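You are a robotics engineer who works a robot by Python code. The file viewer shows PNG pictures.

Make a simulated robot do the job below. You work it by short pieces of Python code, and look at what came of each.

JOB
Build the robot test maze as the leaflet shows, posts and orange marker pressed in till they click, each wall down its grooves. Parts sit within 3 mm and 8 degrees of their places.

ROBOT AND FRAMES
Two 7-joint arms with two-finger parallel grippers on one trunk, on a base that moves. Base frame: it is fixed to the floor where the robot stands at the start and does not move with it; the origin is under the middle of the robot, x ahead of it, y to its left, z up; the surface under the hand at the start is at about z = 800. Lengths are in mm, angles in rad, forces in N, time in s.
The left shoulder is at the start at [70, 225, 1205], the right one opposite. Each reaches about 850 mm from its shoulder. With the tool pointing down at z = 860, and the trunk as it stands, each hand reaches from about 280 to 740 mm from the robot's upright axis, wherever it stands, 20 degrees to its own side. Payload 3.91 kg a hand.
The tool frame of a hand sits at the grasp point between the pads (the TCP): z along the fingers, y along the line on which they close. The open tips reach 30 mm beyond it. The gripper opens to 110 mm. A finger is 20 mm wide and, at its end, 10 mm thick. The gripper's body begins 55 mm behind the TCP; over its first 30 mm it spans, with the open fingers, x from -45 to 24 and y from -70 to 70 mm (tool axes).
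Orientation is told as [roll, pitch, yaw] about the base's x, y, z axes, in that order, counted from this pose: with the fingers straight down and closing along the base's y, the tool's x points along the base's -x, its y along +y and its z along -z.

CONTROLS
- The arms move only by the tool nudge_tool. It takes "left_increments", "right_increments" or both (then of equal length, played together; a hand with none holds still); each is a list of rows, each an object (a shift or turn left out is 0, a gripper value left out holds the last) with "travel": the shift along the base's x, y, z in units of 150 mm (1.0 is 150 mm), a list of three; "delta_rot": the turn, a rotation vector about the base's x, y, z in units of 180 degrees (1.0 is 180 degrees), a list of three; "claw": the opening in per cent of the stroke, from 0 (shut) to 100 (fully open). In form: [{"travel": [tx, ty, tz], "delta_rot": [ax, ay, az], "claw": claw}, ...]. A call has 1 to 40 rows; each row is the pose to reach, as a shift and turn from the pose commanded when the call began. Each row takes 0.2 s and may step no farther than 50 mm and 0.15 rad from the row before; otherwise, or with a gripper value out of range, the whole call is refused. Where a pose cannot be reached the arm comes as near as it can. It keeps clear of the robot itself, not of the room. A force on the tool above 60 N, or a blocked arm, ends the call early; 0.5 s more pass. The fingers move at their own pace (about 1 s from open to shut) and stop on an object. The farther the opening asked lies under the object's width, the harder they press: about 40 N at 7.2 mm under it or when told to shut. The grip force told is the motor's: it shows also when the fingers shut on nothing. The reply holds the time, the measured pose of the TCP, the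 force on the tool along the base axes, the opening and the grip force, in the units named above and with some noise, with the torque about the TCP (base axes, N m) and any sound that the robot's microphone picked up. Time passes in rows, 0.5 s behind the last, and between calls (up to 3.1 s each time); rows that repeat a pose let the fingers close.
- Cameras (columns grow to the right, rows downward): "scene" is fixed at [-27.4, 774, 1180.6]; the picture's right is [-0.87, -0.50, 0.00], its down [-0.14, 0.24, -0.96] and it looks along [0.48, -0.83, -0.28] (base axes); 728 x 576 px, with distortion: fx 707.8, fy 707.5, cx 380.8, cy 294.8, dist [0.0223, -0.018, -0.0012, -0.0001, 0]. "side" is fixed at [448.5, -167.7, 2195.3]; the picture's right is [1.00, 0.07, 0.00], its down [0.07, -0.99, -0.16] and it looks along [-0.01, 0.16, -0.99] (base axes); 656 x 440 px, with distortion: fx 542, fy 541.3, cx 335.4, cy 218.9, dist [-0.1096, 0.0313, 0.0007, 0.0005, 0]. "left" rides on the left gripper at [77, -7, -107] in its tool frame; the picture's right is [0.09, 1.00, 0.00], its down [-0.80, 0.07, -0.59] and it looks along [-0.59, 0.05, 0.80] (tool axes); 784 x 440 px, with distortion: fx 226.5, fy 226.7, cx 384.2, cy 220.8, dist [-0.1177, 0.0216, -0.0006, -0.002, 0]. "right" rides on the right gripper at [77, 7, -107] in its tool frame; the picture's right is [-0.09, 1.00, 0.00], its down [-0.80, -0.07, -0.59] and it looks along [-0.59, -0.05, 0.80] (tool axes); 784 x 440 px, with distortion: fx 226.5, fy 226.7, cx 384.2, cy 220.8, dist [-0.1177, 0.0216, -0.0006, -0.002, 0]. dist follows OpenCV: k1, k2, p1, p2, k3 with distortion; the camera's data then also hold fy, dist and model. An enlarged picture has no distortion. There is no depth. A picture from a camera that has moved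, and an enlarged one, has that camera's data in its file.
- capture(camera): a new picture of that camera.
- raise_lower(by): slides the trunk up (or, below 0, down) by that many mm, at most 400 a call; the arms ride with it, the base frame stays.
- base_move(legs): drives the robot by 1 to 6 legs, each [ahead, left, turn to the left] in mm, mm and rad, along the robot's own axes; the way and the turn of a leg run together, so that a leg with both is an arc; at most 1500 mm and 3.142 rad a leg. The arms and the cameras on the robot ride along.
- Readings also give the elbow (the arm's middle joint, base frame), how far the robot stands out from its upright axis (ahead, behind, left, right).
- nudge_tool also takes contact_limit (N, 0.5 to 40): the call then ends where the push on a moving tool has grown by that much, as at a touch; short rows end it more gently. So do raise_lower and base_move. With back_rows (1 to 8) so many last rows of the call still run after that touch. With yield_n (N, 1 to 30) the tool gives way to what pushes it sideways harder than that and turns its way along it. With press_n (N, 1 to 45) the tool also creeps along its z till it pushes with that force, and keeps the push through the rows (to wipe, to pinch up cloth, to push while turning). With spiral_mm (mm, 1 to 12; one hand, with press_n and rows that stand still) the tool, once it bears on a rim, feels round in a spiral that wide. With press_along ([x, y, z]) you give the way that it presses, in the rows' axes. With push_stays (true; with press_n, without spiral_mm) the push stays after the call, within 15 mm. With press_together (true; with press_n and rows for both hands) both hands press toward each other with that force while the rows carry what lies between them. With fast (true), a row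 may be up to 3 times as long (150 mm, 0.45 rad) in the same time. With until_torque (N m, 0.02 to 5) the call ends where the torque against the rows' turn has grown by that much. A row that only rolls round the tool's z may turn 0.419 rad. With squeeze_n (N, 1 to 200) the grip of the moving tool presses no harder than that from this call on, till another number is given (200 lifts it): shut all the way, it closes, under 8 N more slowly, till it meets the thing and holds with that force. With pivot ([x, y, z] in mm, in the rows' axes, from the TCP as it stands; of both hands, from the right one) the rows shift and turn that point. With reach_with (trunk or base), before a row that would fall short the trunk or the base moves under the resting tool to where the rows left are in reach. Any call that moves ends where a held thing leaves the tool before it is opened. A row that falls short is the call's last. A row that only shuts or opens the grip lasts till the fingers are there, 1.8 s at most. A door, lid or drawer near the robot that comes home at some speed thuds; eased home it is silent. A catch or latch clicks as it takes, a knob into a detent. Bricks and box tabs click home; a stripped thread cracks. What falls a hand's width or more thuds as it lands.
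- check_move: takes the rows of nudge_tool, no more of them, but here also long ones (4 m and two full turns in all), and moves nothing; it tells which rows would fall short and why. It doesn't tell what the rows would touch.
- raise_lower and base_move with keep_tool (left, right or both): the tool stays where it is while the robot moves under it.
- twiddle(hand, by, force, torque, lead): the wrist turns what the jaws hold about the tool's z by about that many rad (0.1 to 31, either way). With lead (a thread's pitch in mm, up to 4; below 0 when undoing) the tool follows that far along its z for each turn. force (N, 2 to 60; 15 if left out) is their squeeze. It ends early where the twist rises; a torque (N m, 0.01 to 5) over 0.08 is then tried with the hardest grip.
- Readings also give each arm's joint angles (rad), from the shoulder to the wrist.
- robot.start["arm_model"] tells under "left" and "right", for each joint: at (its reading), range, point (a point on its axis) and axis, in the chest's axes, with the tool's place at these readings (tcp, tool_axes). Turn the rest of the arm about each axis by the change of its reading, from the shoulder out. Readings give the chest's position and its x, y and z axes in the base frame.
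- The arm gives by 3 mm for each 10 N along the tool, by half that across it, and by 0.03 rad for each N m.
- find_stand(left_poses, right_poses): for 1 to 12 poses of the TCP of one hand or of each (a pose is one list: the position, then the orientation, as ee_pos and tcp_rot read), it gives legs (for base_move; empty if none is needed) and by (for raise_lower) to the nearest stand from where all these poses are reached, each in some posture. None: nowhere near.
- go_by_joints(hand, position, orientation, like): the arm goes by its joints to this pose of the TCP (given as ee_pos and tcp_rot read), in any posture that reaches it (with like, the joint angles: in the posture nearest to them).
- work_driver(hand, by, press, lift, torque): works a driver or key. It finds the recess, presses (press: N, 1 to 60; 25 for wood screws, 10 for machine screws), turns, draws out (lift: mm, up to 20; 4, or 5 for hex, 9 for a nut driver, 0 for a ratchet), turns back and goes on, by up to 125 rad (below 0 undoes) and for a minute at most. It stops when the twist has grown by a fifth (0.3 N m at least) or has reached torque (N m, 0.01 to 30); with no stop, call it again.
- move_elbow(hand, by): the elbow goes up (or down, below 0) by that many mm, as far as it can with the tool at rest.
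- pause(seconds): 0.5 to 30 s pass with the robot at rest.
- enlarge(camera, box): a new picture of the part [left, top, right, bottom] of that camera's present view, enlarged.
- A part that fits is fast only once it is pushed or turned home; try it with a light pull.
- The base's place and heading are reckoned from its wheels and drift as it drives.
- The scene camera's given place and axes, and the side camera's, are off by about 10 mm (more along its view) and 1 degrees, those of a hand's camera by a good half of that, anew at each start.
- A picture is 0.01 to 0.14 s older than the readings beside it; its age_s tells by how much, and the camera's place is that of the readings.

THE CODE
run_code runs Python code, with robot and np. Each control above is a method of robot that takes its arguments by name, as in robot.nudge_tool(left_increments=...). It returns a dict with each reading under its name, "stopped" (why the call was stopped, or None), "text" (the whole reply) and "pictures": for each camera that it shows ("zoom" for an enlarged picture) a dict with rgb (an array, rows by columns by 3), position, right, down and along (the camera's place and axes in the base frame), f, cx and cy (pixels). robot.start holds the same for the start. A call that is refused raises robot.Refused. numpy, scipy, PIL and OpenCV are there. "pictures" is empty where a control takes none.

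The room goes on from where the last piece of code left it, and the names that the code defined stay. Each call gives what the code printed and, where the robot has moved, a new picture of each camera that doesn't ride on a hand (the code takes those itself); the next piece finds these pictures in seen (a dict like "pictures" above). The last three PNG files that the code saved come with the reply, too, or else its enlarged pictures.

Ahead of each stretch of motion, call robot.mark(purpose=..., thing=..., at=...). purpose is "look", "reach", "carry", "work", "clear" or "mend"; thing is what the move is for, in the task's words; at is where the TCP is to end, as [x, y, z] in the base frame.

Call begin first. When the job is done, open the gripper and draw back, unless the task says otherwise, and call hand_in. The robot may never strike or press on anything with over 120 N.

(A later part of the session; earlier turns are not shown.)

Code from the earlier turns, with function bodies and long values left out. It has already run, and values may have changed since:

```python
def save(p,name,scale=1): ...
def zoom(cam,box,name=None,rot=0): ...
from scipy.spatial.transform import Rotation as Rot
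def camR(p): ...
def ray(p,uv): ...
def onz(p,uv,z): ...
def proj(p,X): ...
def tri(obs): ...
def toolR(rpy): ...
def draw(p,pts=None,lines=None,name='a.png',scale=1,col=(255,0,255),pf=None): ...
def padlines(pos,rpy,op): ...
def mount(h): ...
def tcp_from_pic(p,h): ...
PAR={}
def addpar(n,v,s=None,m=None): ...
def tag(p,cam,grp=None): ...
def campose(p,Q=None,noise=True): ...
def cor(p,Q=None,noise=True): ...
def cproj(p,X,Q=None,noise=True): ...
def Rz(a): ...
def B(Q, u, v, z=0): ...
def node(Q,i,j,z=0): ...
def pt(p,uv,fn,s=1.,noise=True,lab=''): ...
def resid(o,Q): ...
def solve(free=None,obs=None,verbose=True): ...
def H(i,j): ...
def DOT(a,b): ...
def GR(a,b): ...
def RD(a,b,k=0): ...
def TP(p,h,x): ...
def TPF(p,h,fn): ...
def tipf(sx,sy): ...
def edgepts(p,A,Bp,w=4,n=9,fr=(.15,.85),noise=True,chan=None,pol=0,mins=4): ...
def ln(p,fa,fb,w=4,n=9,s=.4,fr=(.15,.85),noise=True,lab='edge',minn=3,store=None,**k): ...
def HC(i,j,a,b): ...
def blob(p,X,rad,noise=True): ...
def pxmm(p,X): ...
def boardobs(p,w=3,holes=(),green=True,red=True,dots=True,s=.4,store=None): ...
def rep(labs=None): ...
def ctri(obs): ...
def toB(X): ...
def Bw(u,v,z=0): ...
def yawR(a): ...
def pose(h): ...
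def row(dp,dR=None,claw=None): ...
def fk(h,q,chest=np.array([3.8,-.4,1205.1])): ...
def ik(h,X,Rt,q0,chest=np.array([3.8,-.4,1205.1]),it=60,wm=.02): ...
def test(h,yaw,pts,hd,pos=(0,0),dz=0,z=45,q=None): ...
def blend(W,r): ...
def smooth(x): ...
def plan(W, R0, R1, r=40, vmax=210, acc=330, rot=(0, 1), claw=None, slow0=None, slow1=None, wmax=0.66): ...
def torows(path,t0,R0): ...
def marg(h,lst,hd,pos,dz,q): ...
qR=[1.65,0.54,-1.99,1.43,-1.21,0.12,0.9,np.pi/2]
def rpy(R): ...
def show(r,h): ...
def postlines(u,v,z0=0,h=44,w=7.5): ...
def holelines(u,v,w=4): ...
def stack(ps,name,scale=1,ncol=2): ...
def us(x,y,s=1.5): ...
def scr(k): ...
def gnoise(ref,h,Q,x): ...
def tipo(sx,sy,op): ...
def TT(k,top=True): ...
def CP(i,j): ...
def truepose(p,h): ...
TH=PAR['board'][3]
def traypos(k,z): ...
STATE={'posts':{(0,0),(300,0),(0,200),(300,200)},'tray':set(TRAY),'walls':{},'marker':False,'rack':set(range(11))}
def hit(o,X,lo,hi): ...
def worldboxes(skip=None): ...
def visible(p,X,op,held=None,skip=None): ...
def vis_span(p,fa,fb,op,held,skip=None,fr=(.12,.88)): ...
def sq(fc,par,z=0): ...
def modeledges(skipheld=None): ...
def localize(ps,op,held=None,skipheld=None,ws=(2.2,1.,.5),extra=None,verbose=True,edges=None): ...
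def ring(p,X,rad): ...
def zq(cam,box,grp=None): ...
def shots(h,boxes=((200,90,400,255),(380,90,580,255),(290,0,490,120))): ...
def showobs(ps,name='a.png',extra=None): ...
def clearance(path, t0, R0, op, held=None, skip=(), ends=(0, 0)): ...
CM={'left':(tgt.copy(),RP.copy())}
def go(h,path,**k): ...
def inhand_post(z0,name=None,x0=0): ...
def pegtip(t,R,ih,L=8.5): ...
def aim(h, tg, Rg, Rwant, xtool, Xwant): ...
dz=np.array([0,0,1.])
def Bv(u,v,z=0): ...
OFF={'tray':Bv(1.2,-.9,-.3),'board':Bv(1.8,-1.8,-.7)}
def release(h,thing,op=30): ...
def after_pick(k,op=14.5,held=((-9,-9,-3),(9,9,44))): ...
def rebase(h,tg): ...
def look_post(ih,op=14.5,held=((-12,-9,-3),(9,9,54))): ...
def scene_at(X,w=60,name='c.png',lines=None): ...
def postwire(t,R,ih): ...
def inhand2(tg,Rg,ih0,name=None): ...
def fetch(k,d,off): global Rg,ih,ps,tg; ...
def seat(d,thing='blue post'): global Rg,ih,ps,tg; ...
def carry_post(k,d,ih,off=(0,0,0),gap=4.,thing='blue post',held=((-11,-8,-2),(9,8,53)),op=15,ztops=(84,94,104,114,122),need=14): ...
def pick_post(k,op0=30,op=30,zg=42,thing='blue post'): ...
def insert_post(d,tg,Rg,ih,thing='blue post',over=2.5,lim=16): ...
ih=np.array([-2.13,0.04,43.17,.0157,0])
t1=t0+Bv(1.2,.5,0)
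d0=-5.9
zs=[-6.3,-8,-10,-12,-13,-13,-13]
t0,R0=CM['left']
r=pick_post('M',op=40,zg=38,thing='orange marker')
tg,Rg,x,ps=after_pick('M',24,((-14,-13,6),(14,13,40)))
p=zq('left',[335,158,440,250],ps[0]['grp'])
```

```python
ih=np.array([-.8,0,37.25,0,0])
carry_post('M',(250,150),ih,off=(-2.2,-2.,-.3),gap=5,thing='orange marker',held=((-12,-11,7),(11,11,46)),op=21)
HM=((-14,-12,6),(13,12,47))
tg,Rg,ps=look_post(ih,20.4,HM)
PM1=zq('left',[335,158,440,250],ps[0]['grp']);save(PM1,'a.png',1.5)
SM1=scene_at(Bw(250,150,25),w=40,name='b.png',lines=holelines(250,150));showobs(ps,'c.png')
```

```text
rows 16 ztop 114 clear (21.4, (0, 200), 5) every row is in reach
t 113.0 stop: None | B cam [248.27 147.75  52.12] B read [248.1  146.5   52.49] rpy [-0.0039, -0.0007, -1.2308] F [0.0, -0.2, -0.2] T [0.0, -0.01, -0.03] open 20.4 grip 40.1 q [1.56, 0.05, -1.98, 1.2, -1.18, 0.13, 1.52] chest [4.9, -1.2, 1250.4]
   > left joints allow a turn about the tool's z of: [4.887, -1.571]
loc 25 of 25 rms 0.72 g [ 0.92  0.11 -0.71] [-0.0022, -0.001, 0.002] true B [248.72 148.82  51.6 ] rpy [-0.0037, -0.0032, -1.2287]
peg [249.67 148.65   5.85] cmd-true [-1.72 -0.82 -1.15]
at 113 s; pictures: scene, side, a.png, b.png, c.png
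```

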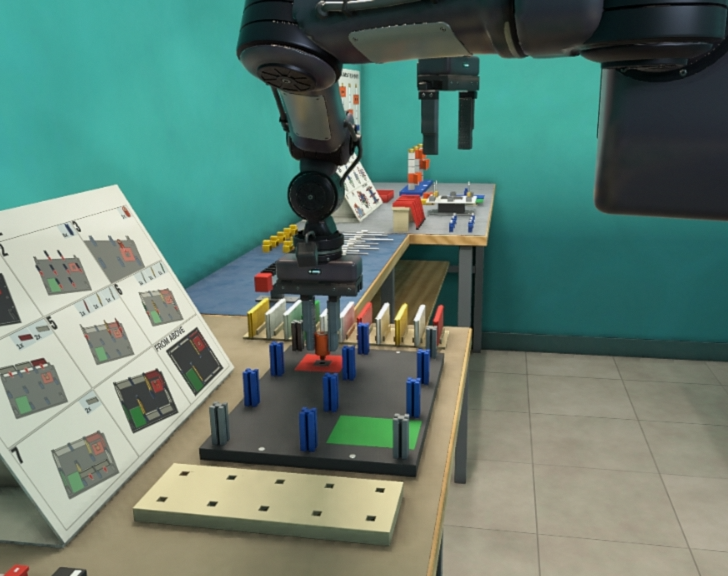

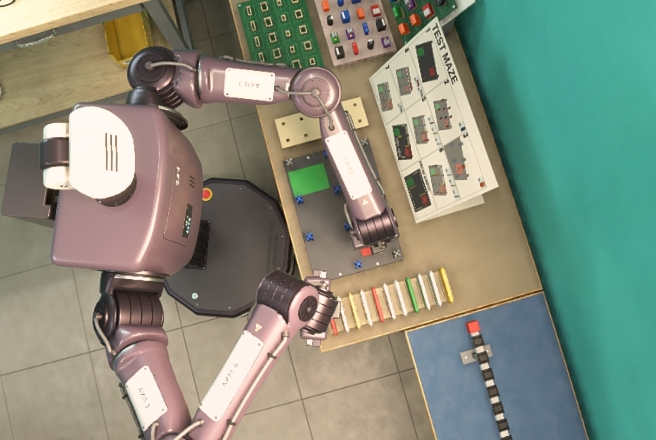

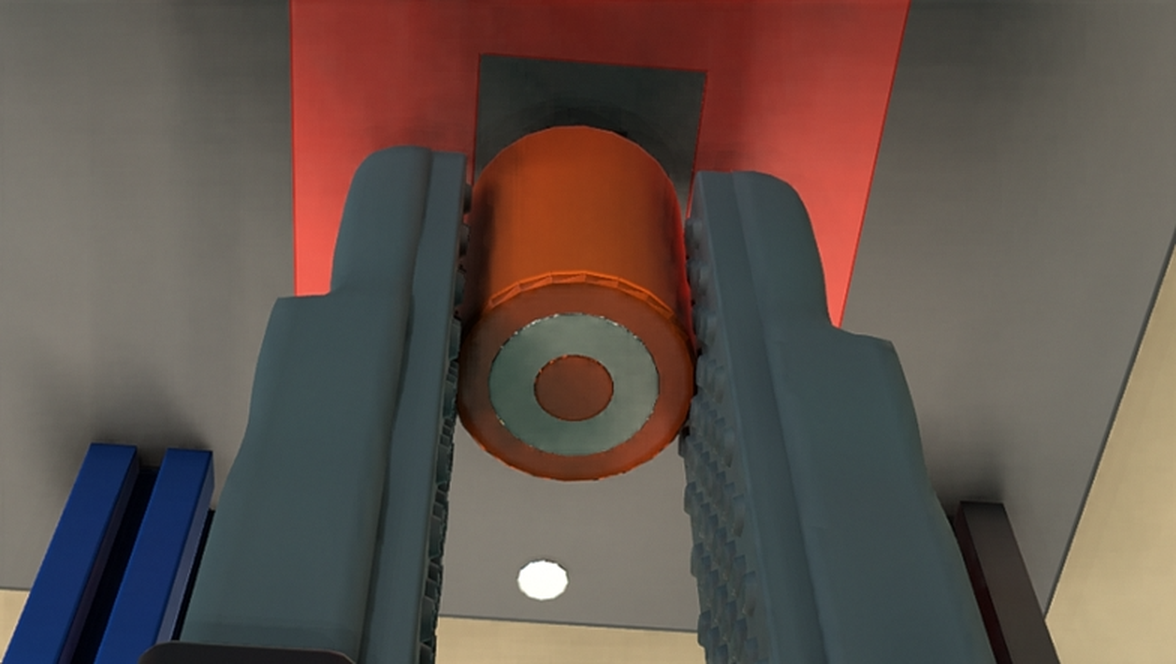

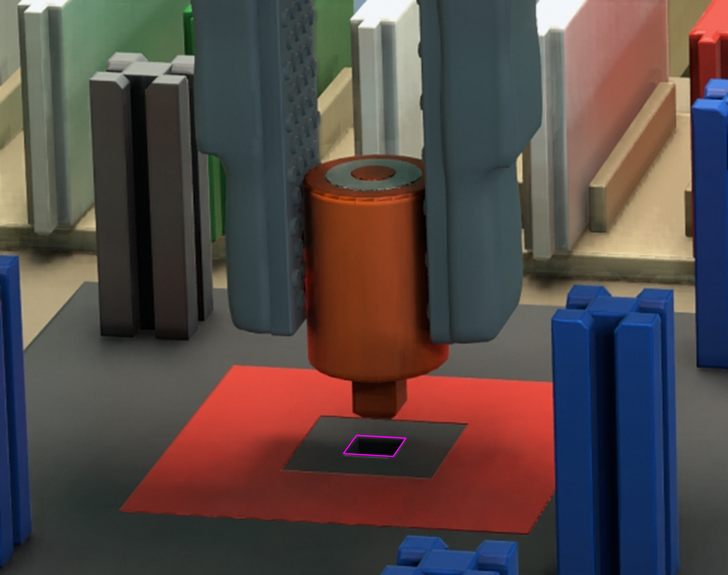

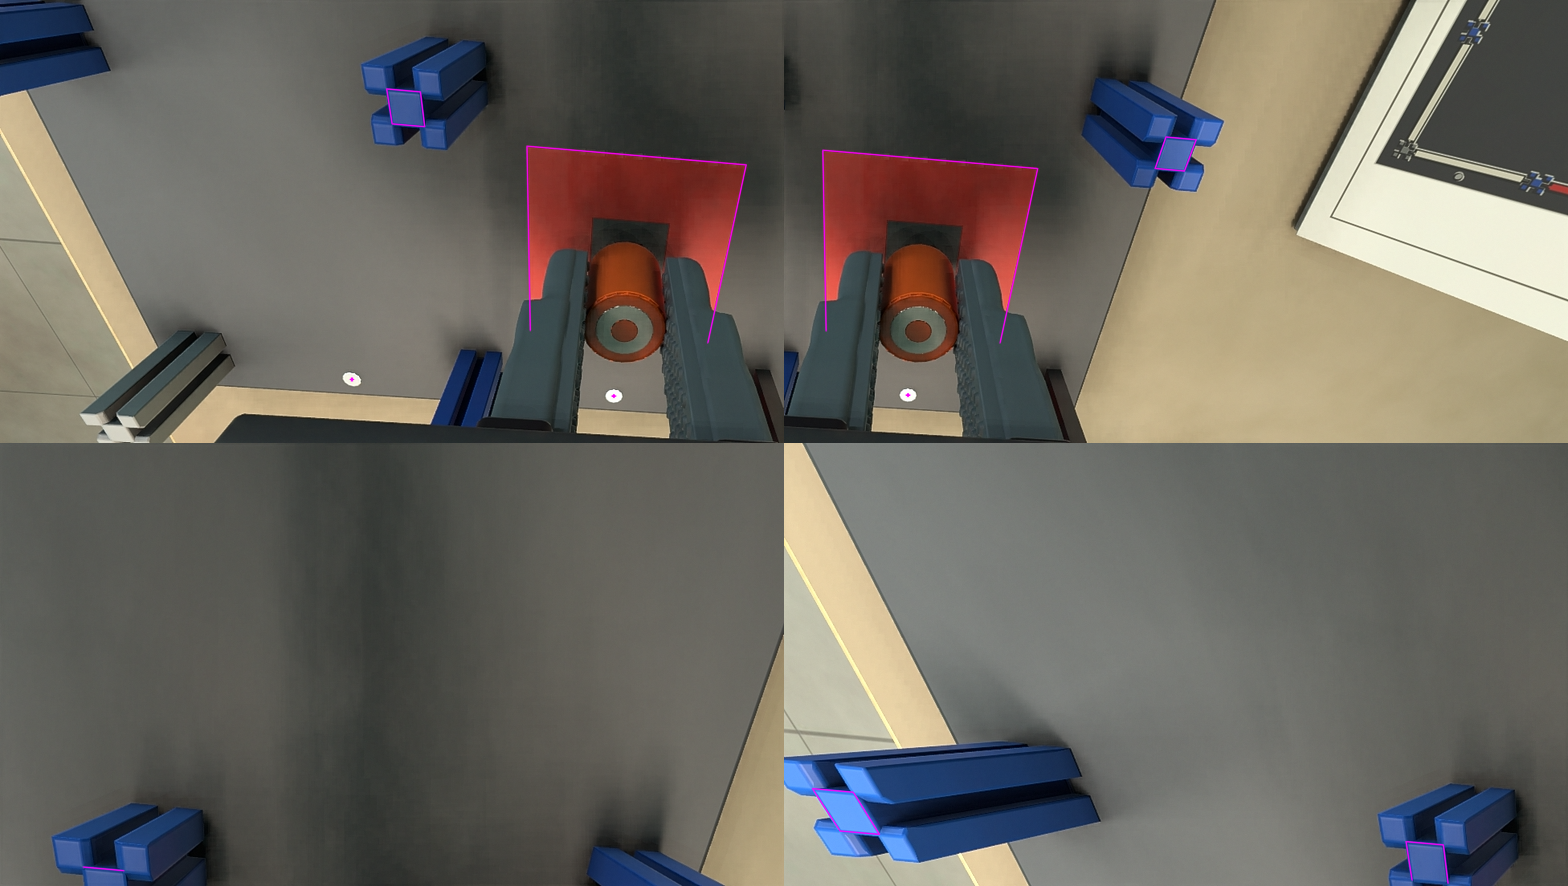

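```python
addpar('im',[-.8,0,37.25,0,0,0],[2,.3,1,.03,.003,.2]);addpar('mr',[10.5,30.3,3.35],[.2,.3,.15])
th,Rh=tcp_from_pic(PM1,'left')
def MF(t,R,fn):
    def f(Q):
        a=Q['im'];x,y,z=fn(Q);return t+R@(a[:3]+Rot.from_rotvec([a[4],a[3],0]).as_matrix()@np.array([x,y,-z]))
    return f
def pegc(sx,sy,z):
    return lambda Q:Rz(Q['im'][5])@np.array([sx*Q['mr'][2],sy*Q['mr'][2],z])
ob=[dict(k='p',p=PM1,uv=np.array(us(573.5,387.5)),fn=MF(th,Rh,lambda Q:(0,0,Q['mr'][1])),s=.5,noise=False),dict(k='p',p=SM1,uv=np.array([373,172.]),fn=MF(tg,Rg,lambda Q:(0,0,Q['mr'][1])),s=1,noise=False)]
ob.append(dict(k='l',p=PM1,uv=np.array([us(577,125.7)]),fn=lambda Q:np.array([MF(th,Rh,lambda Q:(Q['mr'][0],s,0))(Q) for s in(-2,2)]),s=.5,noise=False))
for (sx,sy),x in(((1,1),352.7),((1,-1),395.5),((-1,-1),407.)):
    ob.append(dict(k='l',p=SM1,uv=np.array([[x,396.]]),fn=(lambda sx,sy:lambda Q:np.array([MF(tg,Rg,pegc(sx,sy,z))(Q) for z in(0,-8)]))(sx,sy),s=.7,noise=False))
solve(['im','mr'],ob);print(np.concatenate([resid(o,PAR) for o in ob]).round(1))
a=PAR['im'];ih=a[:5].copy();print('peg',toB(pegtip(tg,Rg,ih,8)))
s2=scene_at(Bw(250,150,10),w=15,name=None)
draw(s2,lines=[[MF(tg,Rg,pegc(sx,sy,z))(PAR) for z in(0,-8)] for sx,sy in((1,1),(1,-1),(-1,-1))]+holelines(250,150),name='a.png',pf=cproj);save(s2,'b.png')
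```

```text
rms 0.30074343192943587
im [-0.1962, -0.096, 36.6246, 0.0086, -0.0001, 0.0027] +- [0.2506, 0.0766, 0.3387, 0.0085, 0.0023, 0.0236]
mr [10.5329, 30.3887, 3.4215] +- [0.1758, 0.2774, 0.0599]
[-0.2  0.1 -0.6  0.3 -0.1  0.1 -0.1 -0.1]
peg [248.99 148.56   6.98]
at 113 s; pictures: a.png, b.png
```

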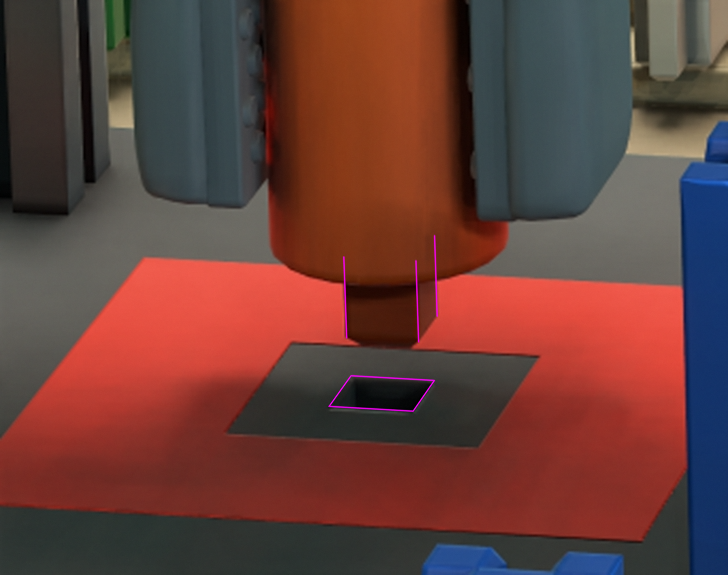

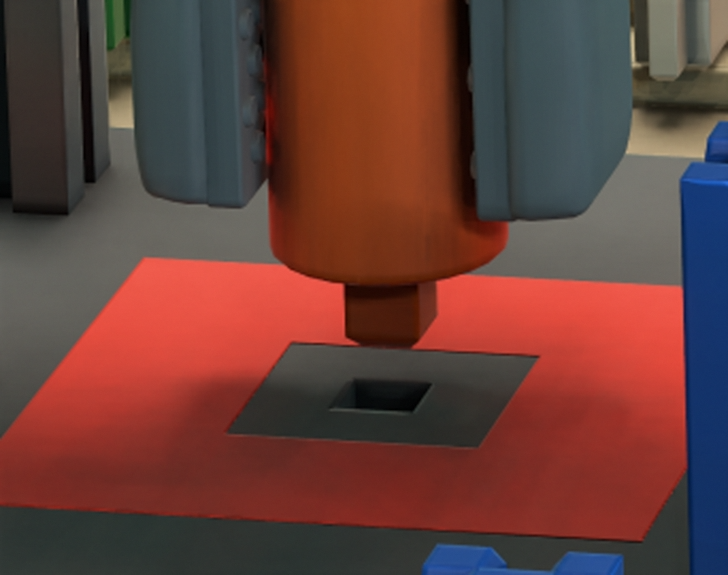

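```python
xt=ih[:3]+np.array([ih[3]*8,0,8]);t1,R1=aim('left',tg,Rg,Rg,xt,Bw(250,150,0))
robot.mark(purpose='work',thing='orange marker',at=[float(x) for x in Bw(250,150,36.7)])
r=go('left',[(t1+dz*z,R1,None) for z in(4.5,2,-.5,-3,-5.5,-8,-10.5,-12,-12)],contact_limit=20);show(r,'left')
tg,Rg,ps=look_post(ih,20.4,HM);print('base',toB(pegtip(tg,Rg,ih,0)))
if 'snap' in r['text'] and r['stopped'] is None:
    r=go('left',[(t1+dz*z,R1,None) for z in(-8.5,-5.9,-5.9,-5.9)]);show(r,'left')
    tg,Rg,ps=look_post(ih,20.4,HM);print('base',toB(pegtip(tg,Rg,ih,0)))
s2=scene_at(Bw(250,150,15),w=35,name='a.png')
```

```text
t 114.9 stop: None | B cam [248.93 149.7   36.95] B read [248.6  150.57  37.09] rpy [-0.0064, -0.0014, -1.2309] F [-3.8, 3.7, 12.2] T [-0.03, 0.09, -0.04] open 20.4 grip 40.1 q [1.52, 0.03, -2.0, 1.15, -1.15, 0.13, 1.5] chest [3.9, -0.8, 1250.6]
   > left joints allow a turn about the tool's z of: [4.887, -1.745]
   > heard: snap
loc 17 of 17 rms 0.81 g [ 0.49 -0.34 -0.42] [-0.0012, -0.0004, 0.0023] true B [249.53 150.22  36.63] rpy [-0.0064, -0.0027, -1.2286]
peg [249.77 149.84  -8.49] cmd-true [-1.52 -0.78 -5.16]
base [249.82 149.89   0.01]
t 115.8 stop: None | B cam [248.95 149.66  36.87] B read [248.6  150.57  37.09] rpy [-0.0064, -0.0016, -1.2313] F [-2.1, 2.1, -2.4] T [-0.03, 0.06, 0.0] open 20.4 grip 39.9 q [1.52, 0.04, -2.0, 1.16, -1.16, 0.12, 1.5] chest [6.0, -1.3, 1249.5]
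   > left joints allow a turn about the tool's z of: [4.887, -1.745]
loc 17 of 17 rms 0.8 g [ 0.5  -0.28 -0.35] [-0.0013, -0.0006, 0.0022] true B [249.51 150.21  36.63] rpy [-0.0063, -0.003, -1.2292]
peg [249.77 149.83  -8.49] cmd-true [-1.5  -0.77  0.94]
base [249.82 149.89   0.01]
at 116 s; pictures: scene, side, a.png
```

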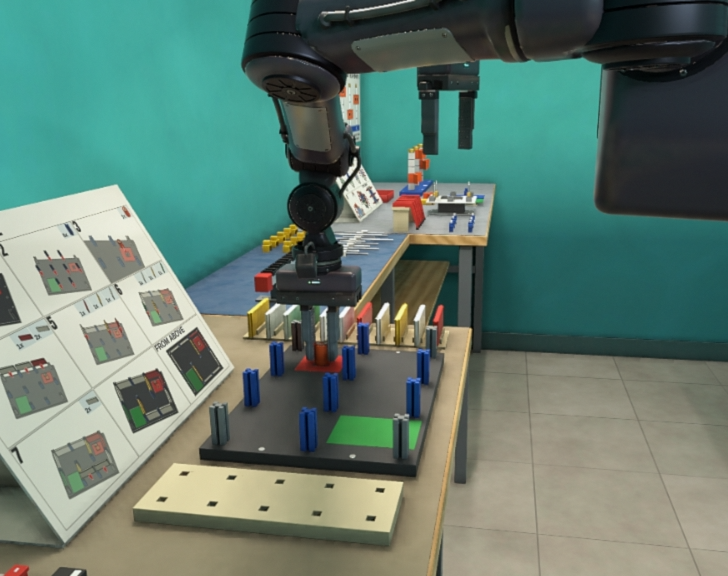

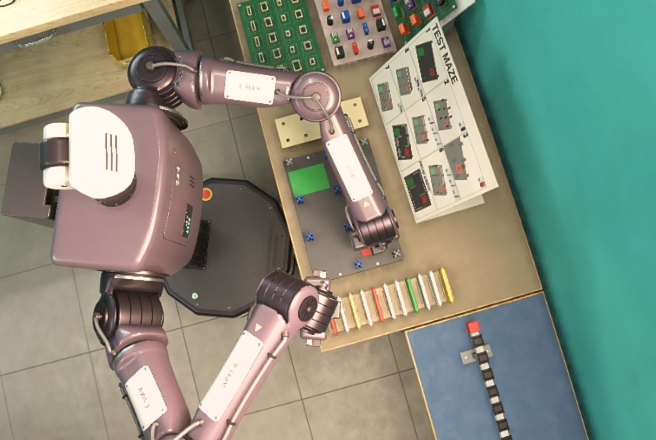

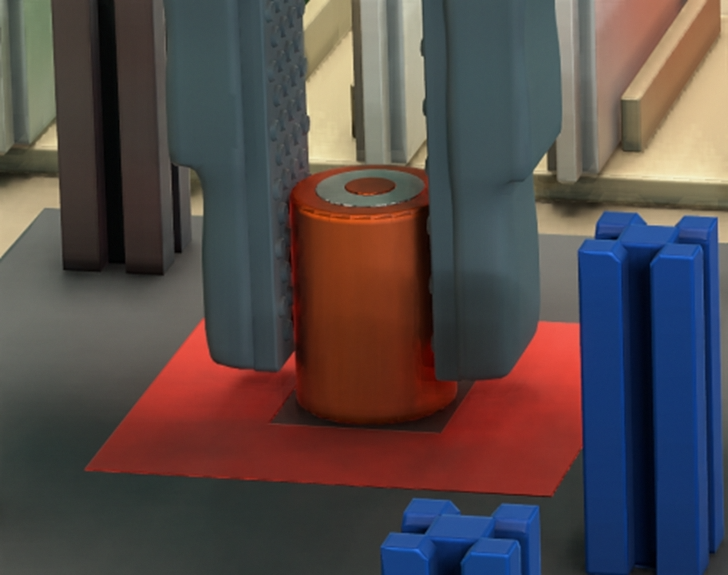

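```python
STATE['marker']=True
t0,R0=CM['left'];rest=np.array([420,330,1105.])
robot.mark(purpose='clear',thing='orange marker',at=[float(x) for x in rest])
path=[(t0,R0,40)]+plan([t0,t0+[0,0,85],rest],R0,R0,r=45)
print(clearance(path[1:],t0,R0,40),robot.check_move(left_increments=torows(path,t0,R0))['text'])
RL={'w0':(410,0,38,1),'w0up':(410,0,110,1),'w10':(410,300,38,1),'f':(50,200,47,1),'n':(150,0,115,1),'c1':(0,150,47,2),'c0':(0,50,115,2),'c3':(300,150,47,2),'c4':(300,50,115,2)}
for hd in(TH-.08,TH,TH+.08):
  for u0 in(68,95,120):
    for v0 in(-334,-314):
        pos=Bw(u0,v0)[:2];ch=np.array([3.8,-.4,1251]);out=[]
        for k,(u,v,z,y) in RL.items():
            yaw=TH+y*np.pi/2;q1=np.array(qR[:7]);q1[6]-=yaw-hd-qR[7]
            q1,e,er,el,mg=ik('right',Rz(-hd)@(Bw(u,v,z)-[*pos,0]),yawR(yaw-hd),q1,ch,it=25);out.append('%s %.2f/%.2f/%d'%(k,mg,q1[3],e))
        print(round(hd,2),u0,v0,' '.join(out))
```

```text
(6.2, 'M', 0) every row is in reach
0.26 68 -334 w0 0.29/2.01/0 w0up 0.13/2.13/0 w10 0.04/0.33/0 f 0.21/0.83/0 n 0.30/2.11/0 c1 0.16/0.97/0 c0 0.27/1.58/0 c3 0.29/1.52/0 c4 0.22/2.04/0
0.26 68 -314 w0 0.30/2.07/0 w0up 0.12/2.20/0 w10 0.27/0.43/0 f 0.25/0.98/0 n 0.30/2.17/0 c1 0.20/1.09/0 c0 0.28/1.65/0 c3 0.28/1.61/0 c4 0.21/2.12/0
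0.26 95 -334 w0 0.29/2.04/0 w0up 0.14/2.17/0 w10 0.12/0.34/0 f 0.10/0.68/0 n 0.31/2.06/0 c1 0.06/0.82/0 c0 0.19/1.48/0 c3 0.29/1.52/0 c4 0.23/2.04/0
0.26 95 -314 w0 0.29/2.10/0 w0up 0.13/2.23/0 w10 0.26/0.50/0 f 0.17/0.86/0 n 0.31/2.12/0 c1 0.10/0.96/0 c0 0.19/1.55/0 c3 0.29/1.61/0 c4 0.23/2.12/0
0.26 120 -334 w0 0.28/2.06/0 w0up 0.16/2.19/0 w10 0.19/0.35/0 f 0.00/0.56/1 n 0.32/2.01/0 c1 0.00/0.53/11 c0 0.11/1.38/0 c3 0.29/1.51/0 c4 0.25/2.03/0
0.26 120 -314 w0 0.28/2.12/0 w0up 0.15/2.26/0 w10 0.26/0.55/0 f 0.07/0.72/0 n 0.32/2.07/0 c1 0.00/0.81/0 c0 0.12/1.46/0 c3 0.29/1.60/0 c4 0.24/2.11/0
0.34 68 -334 w0 0.31/2.06/0 w0up 0.10/2.18/0 w10 0.29/0.39/0 f 0.26/0.99/0 n 0.28/2.17/0 c1 0.26/1.10/0 c0 0.31/1.66/0 c3 0.28/1.60/0 c4 0.19/2.11/0
0.34 68 -314 w0 0.32/2.12/0 w0up 0.09/2.25/0 w10 0.27/0.67/0 f 0.27/1.11/0 n 0.28/2.23/0 c1 0.26/1.21/0 c0 0.31/1.72/0 c3 0.28/1.69/0 c4 0.18/2.18/0
0.34 95 -334 w0 0.30/2.09/0 w0up 0.11/2.22/0 w10 0.27/0.46/0 f 0.24/0.88/0 n 0.30/2.12/0 c1 0.19/0.98/0 c0 0.28/1.57/0 c3 0.28/1.60/0 c4 0.21/2.11/0
0.34 95 -314 w0 0.31/2.15/0 w0up 0.10/2.29/0 w10 0.27/0.73/0 f 0.25/1.02/0 n 0.30/2.18/0 c1 0.22/1.10/0 c0 0.28/1.63/0 c3 0.28/1.69/0 c4 0.20/2.18/0
0.34 120 -334 w0 0.29/2.11/0 w0up 0.13/2.25/0 w10 0.26/0.51/0 f 0.16/0.75/0 n 0.31/2.07/0 c1 0.09/0.84/0 c0 0.21/1.47/0 c3 0.29/1.59/0 c4 0.23/2.10/0
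0.34 120 -314 w0 0.29/2.17/0 w0up 0.11/2.31/0 w10 0.27/0.76/0 f 0.22/0.91/0 n 0.31/2.13/0 c1 0.13/0.97/0 c0 0.21/1.54/0 c3 0.28/1.68/0 c4 0.22/2.17/0
0.42 68 -334 w0 0.34/2.11/0 w0up 0.10/2.23/0 w10 0.27/0.63/0 f 0.27/1.12/0 n 0.27/2.23/0 c1 0.27/1.22/0 c0 0.31/1.73/0 c3 0.28/1.68/0 c4 0.16/2.17/0
0.42 68 -314 w0 0.35/2.17/0 w0up 0.11/2.29/0 w10 0.28/0.84/0 f 0.28/1.23/0 n 0.22/2.29/0 c1 0.28/1.31/0 c0 0.32/1.80/0 c3 0.28/1.76/0 c4 0.15/2.24/0
0.42 95 -334 w0 0.33/2.14/0 w0up 0.09/2.27/0 w10 0.27/0.70/0 f 0.26/1.03/0 n 0.28/2.19/0 c1 0.26/1.12/0 c0 0.31/1.65/0 c3 0.28/1.68/0 c4 0.18/2.17/0
0.42 95 -314 w0 0.32/2.20/0 w0up 0.10/2.33/0 w10 0.28/0.89/0 f 0.27/1.15/0 n 0.27/2.24/0 c1 0.27/1.21/0 c0 0.31/1.71/0 c3 0.28/1.76/0 c4 0.17/2.24/0
0.42 120 -334 w0 0.31/2.16/0 w0up 0.10/2.30/0 w10 0.27/0.74/0 f 0.25/0.92/0 n 0.30/2.14/0 c1 0.23/1.00/0 c0 0.30/1.56/0 c3 0.28/1.67/0 c4 0.20/2.17/0
0.42 120 -314 w0 0.29/2.22/0 w0up 0.09/2.36/0 w10 0.28/0.92/0 f 0.26/1.05/0 n 0.30/2.19/0 c1 0.25/1.11/0 c0 0.30/1.62/0 c3 0.28/1.75/0 c4 0.19/2.24/0
at 116 s; pictures: scene, side
```

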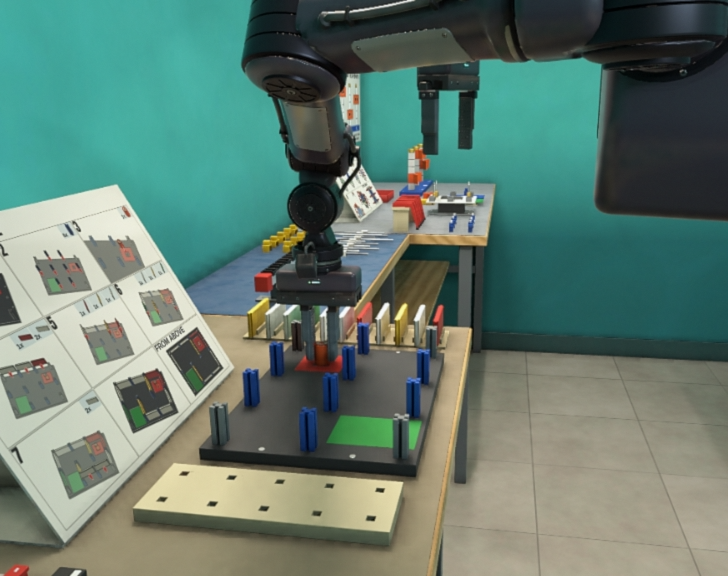

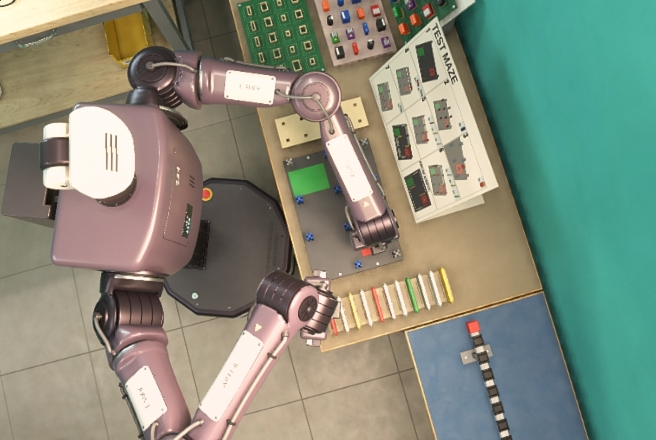

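```python
r=go('left',path);show(r,'left');print(r['right_ee_pos'],r['robot x, y, heading'],r['stands out'])
trr,Rr=pose('right')
WALLS=[('red',4,(250,200),'u'),('white',5,(150,200),'u'),('white',6,(50,200),'u'),('red',0,(300,150),'v'),('yellow',10,(200,150),'v'),('white',9,(0,150),'v'),('green',7,(0,50),'v'),('yellow',2,(100,50),'v'),('white',8,(300,50),'v'),('white',3,(150,0),'u'),('white',1,(250,0),'u')]
for hd in(.45,):
    T=lambda X:Rz(-hd)@X
    for part in(WALLS[:3],WALLS[3:6],WALLS[6:9],WALLS[9:]):
        rows=[]
        for c,k,d,ax in part:
            y0=yawR(TH+np.pi/2-hd);y1=yawR(TH+(np.pi/2 if ax=='u' else np.pi)-hd)
            for X,R in((Bw(410,30*k,100),y0),(Bw(410,30*k,36),y0),(Bw(410,30*k,110),y0),(Bw(*d,110),y1),(Bw(*d,46),y1),(Bw(*d,100),y1)): rows.append(row(T(X)-trr,R@Rr.T))
        try: print(robot.check_move(right_increments=rows)['text'])
        except robot.Refused as e: print(e)
```

```text
t 120.5 stop: None | B cam [-96.07 174.8  292.58] B read [-96.57 175.25 292.89] rpy [-0.0033, -0.0041, -1.2301] F [-0.4, -0.3, -0.1] T [0.02, 0.0, -0.01] open 40.6 grip 0.2 q [2.57, 1.04, -2.4, 1.98, -1.48, 0.44, 1.09] chest [4.2, 0.4, 1251.4]
   > left joints allow a turn about the tool's z of: [4.014, -1.745]
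[404.9, -180.6, 1131.0] [1.4, -0.5, -0.001] [485.0, 265.0, 558.0, 496.0]
every row is in reach
every row is in reach
every row is in reach
every row is in reach
at 120 s; pictures: scene, side
```

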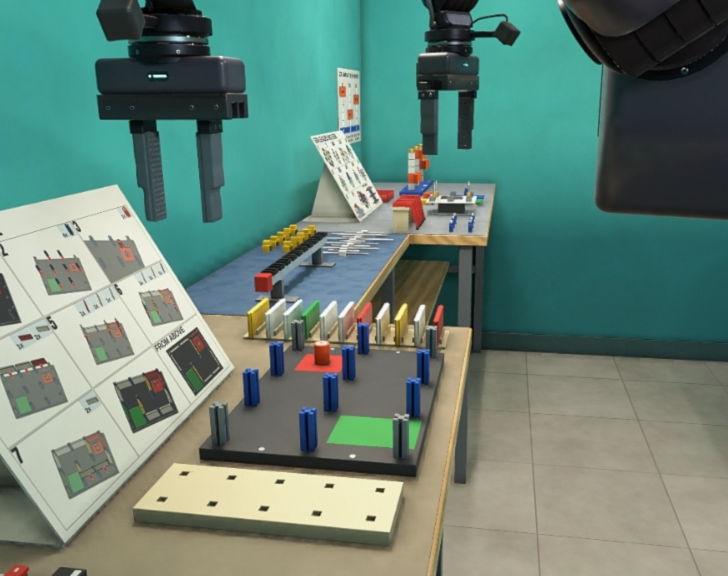

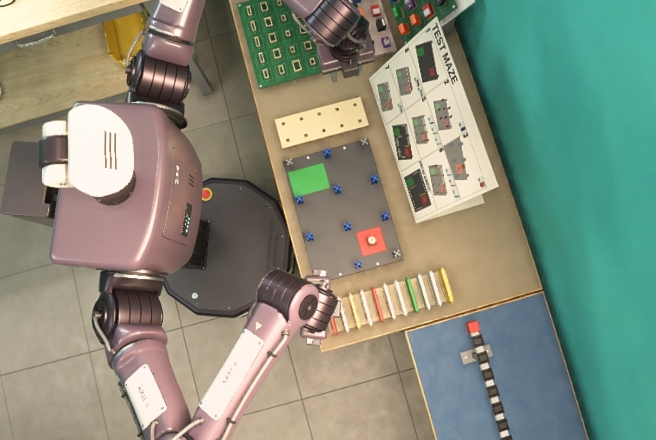

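```python
robot.mark(purpose='reach',thing='red wall',at=[float(x) for x in Bw(410,120,36)])
r=robot.base_move(legs=[[0,0,.45]]);print(r['text'])
ps=shots('right',((100,0,330,170),(300,0,500,160),(470,0,700,200),(200,130,420,255),(380,130,600,255)))
p=tag(robot.capture(camera='right')['pictures']['right'],'right',ps[0]['grp'])
ls=sum([postlines(u,v) for u,v in STATE['posts']],[])
draw(p,lines=ls,name='a.png',scale=1.5,pf=cproj);
```

```text
time_s: 122.3
left_ee_pos: [236.2, 479.2, 1105.9]
left_tcp_rot: [-0.002, -0.001, -0.777]
left_wrist_force: [-0.6, 0.0, 0.2]
left_wrist_torque: [-0.02, -0.02, -0.01]
left_opening: 40.6
left_gripper_force: 0.1
left_joint angles: [2.567, 1.047, -2.395, 1.979, -1.478, 0.436, 1.096]
left_elbow: [-54.9, 502.6, 1380.4]
right_ee_pos: [443.0, 14.8, 1131.7]
right_tcp_rot: [-0.001, 0.003, 0.453]
right_wrist_force: [-0.2, 0.0, -0.7]
right_wrist_torque: [0.02, 0.01, 0.01]
right_opening: 110.0
right_gripper_force: 0.1
right_joint angles: [2.332, 0.785, -1.962, 2.087, -1.468, 0.536, 2.796]
right_elbow: [399.9, -277.1, 1402.0]
trunk travel left (down, up): [-747.0, 193.0]
robot x, y, heading: [-2.0, 2.7, 0.455]
stands out: [484.0, 265.0, 558.0, 497.0]
chest position: [4.2, 1.7, 1252.0]
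chest axes: [[0.8986, 0.4388, -0.0036], [-0.4388, 0.8986, 0.0001], [0.0033, 0.0015, 1.0]]
at 122 s; pictures: scene, side, a.png
```

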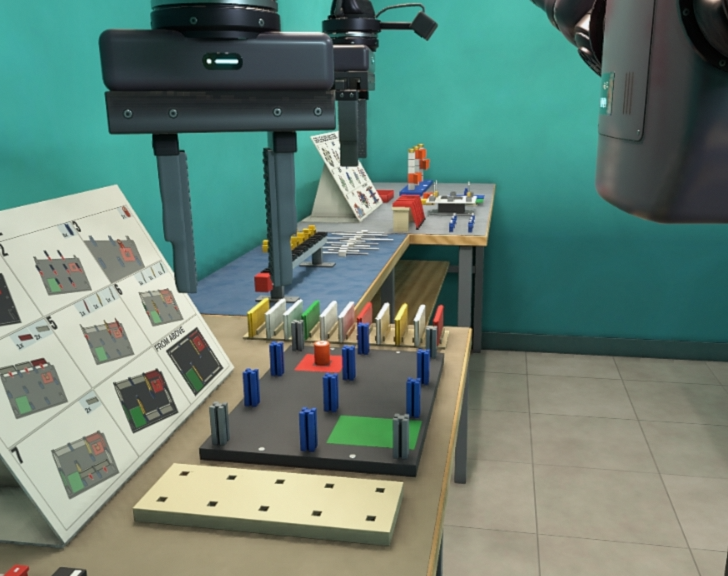

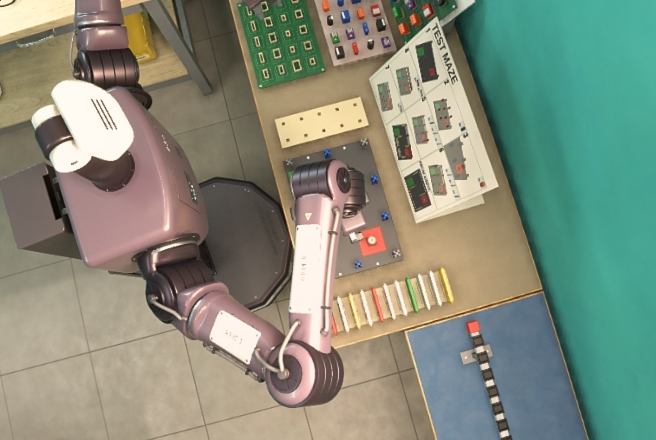

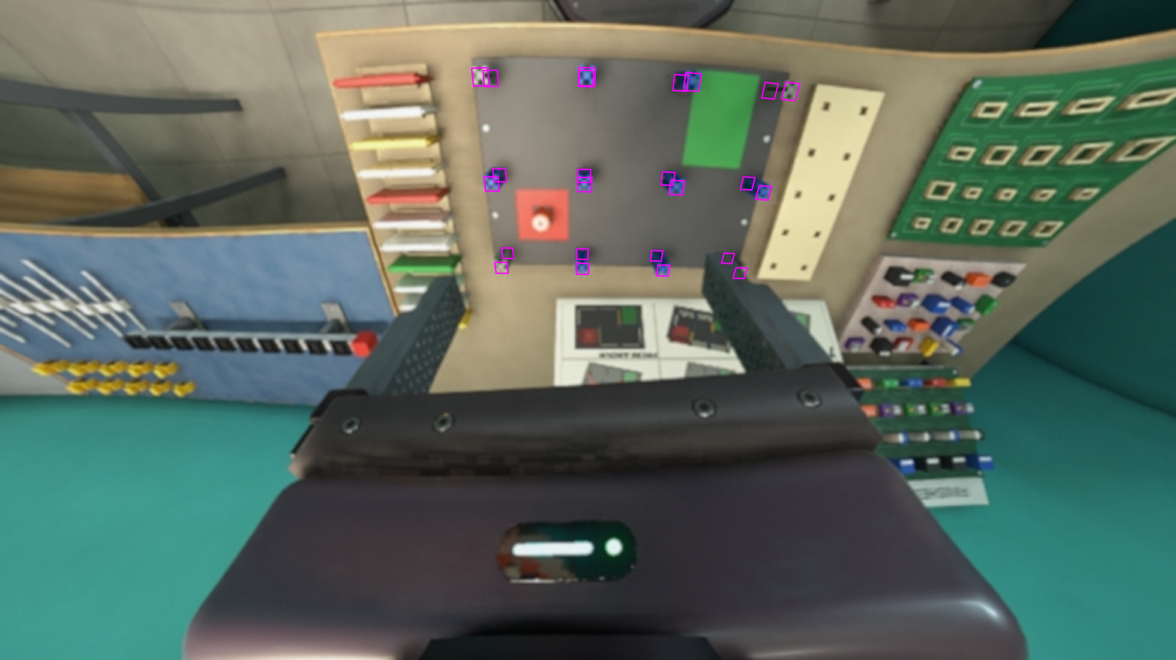

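```python
ps=shots('right',((300,25,420,100),(410,25,530,115),(300,100,420,190),(410,100,530,190)))
tg,Rg=localize(ps,110,None,ws=(3,1.2,.6));showobs(ps,'a.png')
g=ps[0]['grp']
def wallwire(c,ax='u',h=42,L=42,t=4,tl=46,tt=1.5):
    o=[(-tl,-tt),(-tl,tt),(-L,tt),(-L,t),(L,t),(L,tt),(tl,tt),(tl,-tt),(L,-tt),(L,-t),(-L,-t),(-L,-tt),(-tl,-tt)]
    return [[Bw(c[0]+(a if ax=='u' else b),c[1]+(b if ax=='u' else a),c[2]+h) for a,b in o]]
wz=zq('right',[215,40,315,112],g);wz2=zq('right',[230,108,320,190],g)
ls=sum([wallwire((410,30*k,-10)) for k in range(11)],[])
stack([wz,wz2,draw(wz,lines=ls,name=None,pf=cproj),draw(wz2,lines=ls,name=None,pf=cproj)],'b.png')
```

```text
loc 98 of 98 rms 0.34 g [ 0.28 -0.37 -1.06] [0.0009, -0.0018, 0.0009] true B [205.48  88.01 316.79] rpy [-0.0008, 0.0006, 0.4531]
at 122 s; pictures: a.png, b.png
```

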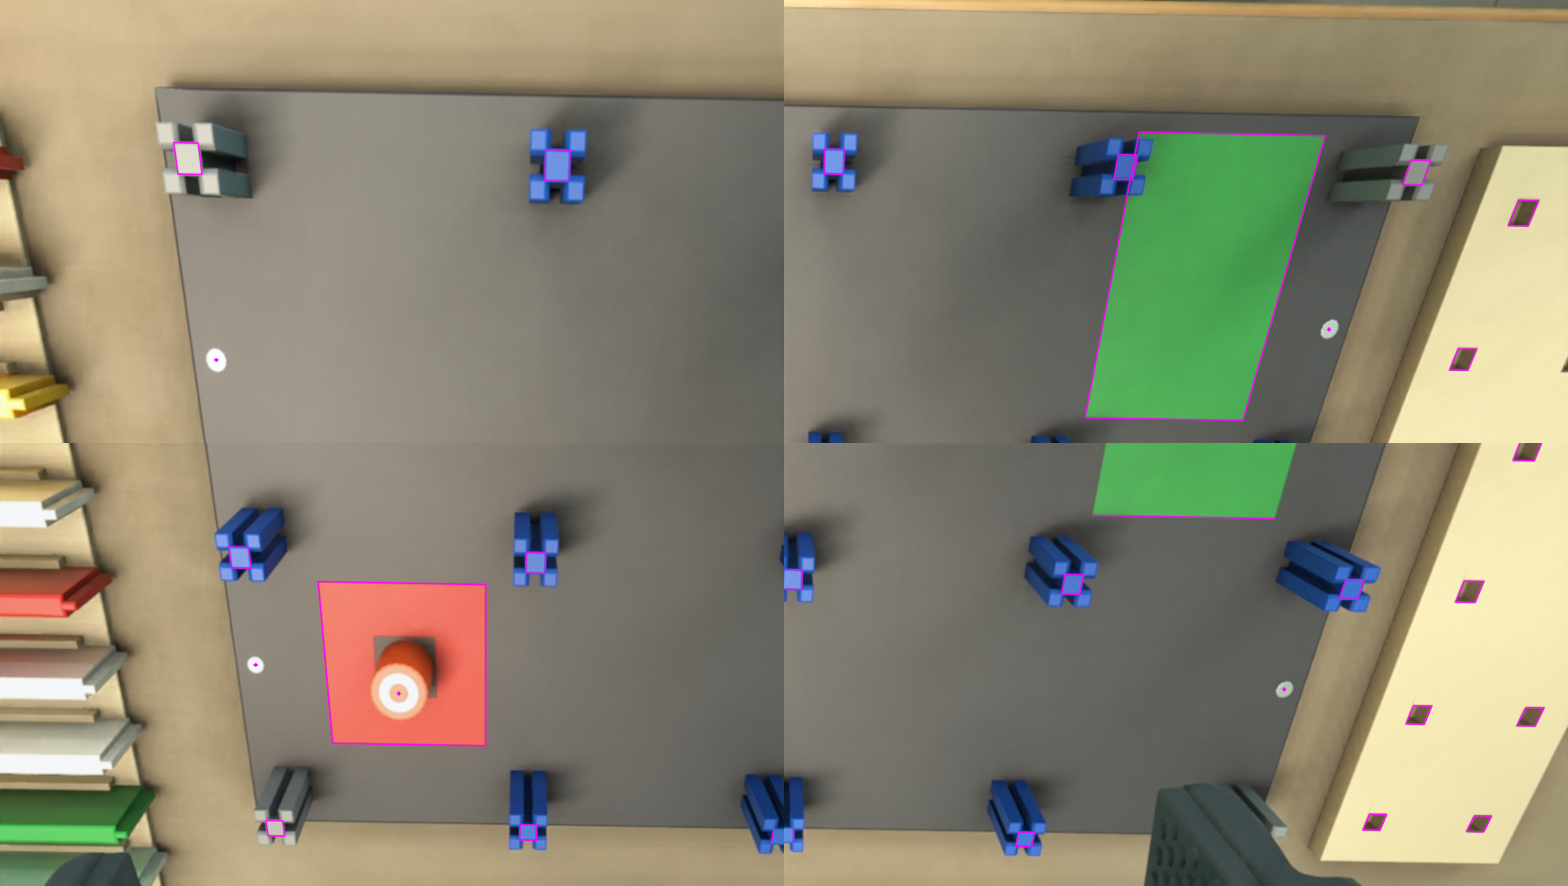

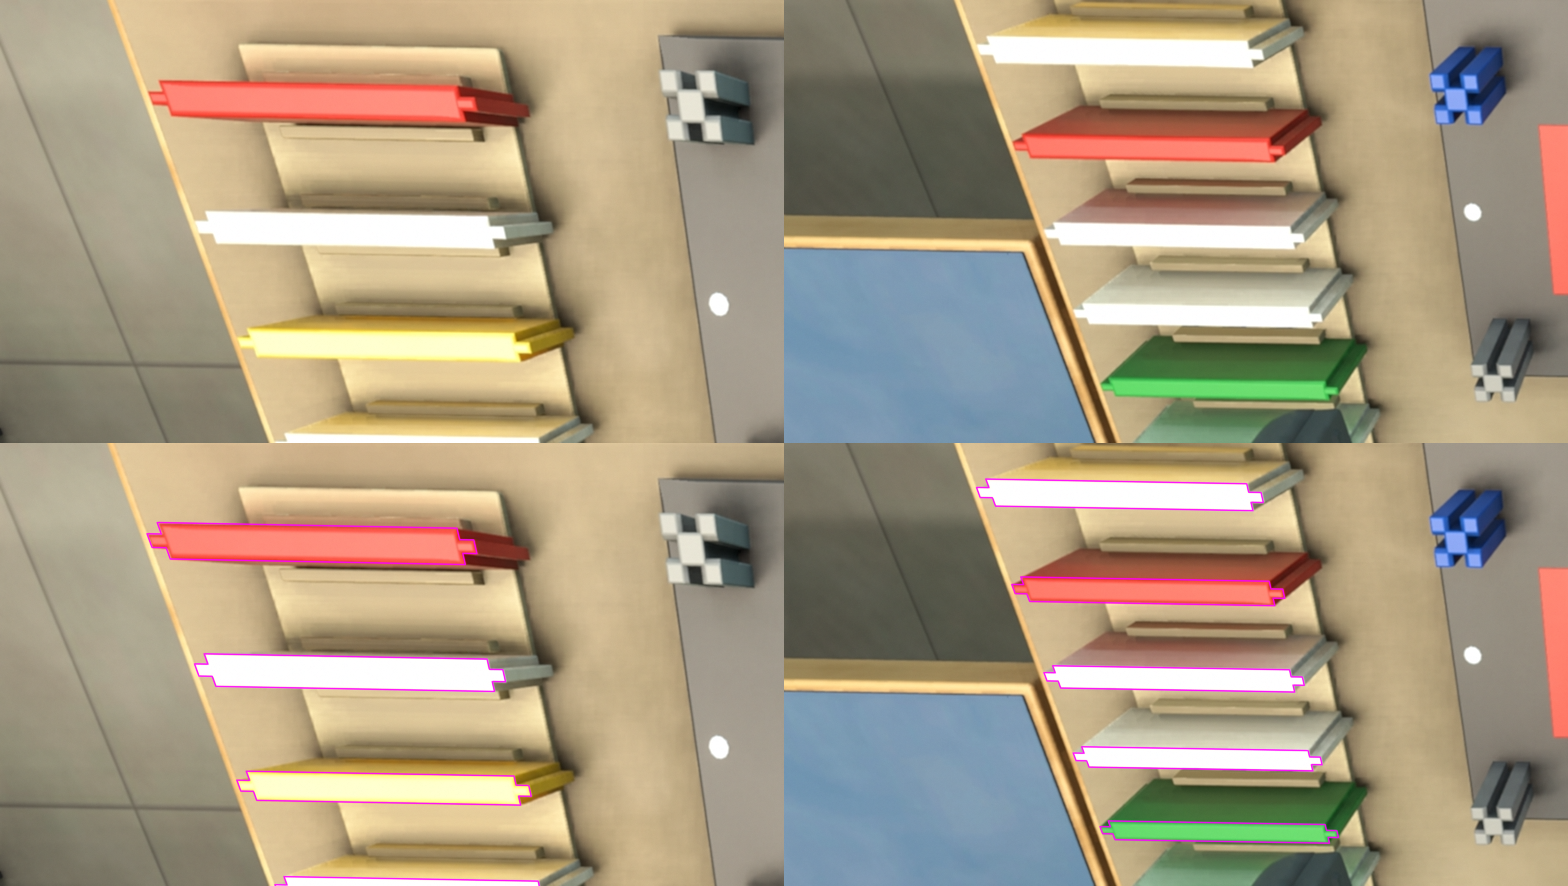

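```python
RU=yawR(TH+np.pi/2);RV=yawR(TH+np.pi)
CM['right']=(tg.copy(),Rg.copy())
t0,R0=CM['right'];tgt=Bw(410,120,80)
path=plan([t0,tgt+[0,0,60],tgt],R0,RU,r=55,rot=(0,.92),claw=(110,20,0,.75))
print(len(path),clearance(path,t0,R0,110),robot.check_move(right_increments=torows(path,t0,R0))['text'])
robot.mark(purpose='reach',thing='red wall',at=[float(x) for x in Bw(410,120,38)])
r=go('right',path);t,R=show(r,'right')
ps=shots('right',((200,40,400,200),(370,40,570,200),(320,60,450,200),(60,60,280,260)))
ls=sum([wallwire((410,30*k,-10)) for k in range(11)],[])
stack([draw(p,lines=ls,name=None,pf=cproj) for p in ps],'a.png')
```

```text
16 (17.9, ('w', 4), 15) every row is in reach
t 126.6 stop: None | B cam [410.4  117.73  81.33] B read [411.1  118.21  81.09] rpy [0.0019, 0.0006, 1.9129] F [-0.8, -0.6, 0.2] T [-0.01, 0.0, 0.0] open 20.5 grip 0.1 q [1.83, 1.28, -2.2, 1.83, -1.19, -0.02, 0.64] chest [3.5, 1.5, 1252.9]
   > right joints allow a turn about the tool's z of: [2.269, -3.665]
at 127 s; pictures: scene, side, a.png
```

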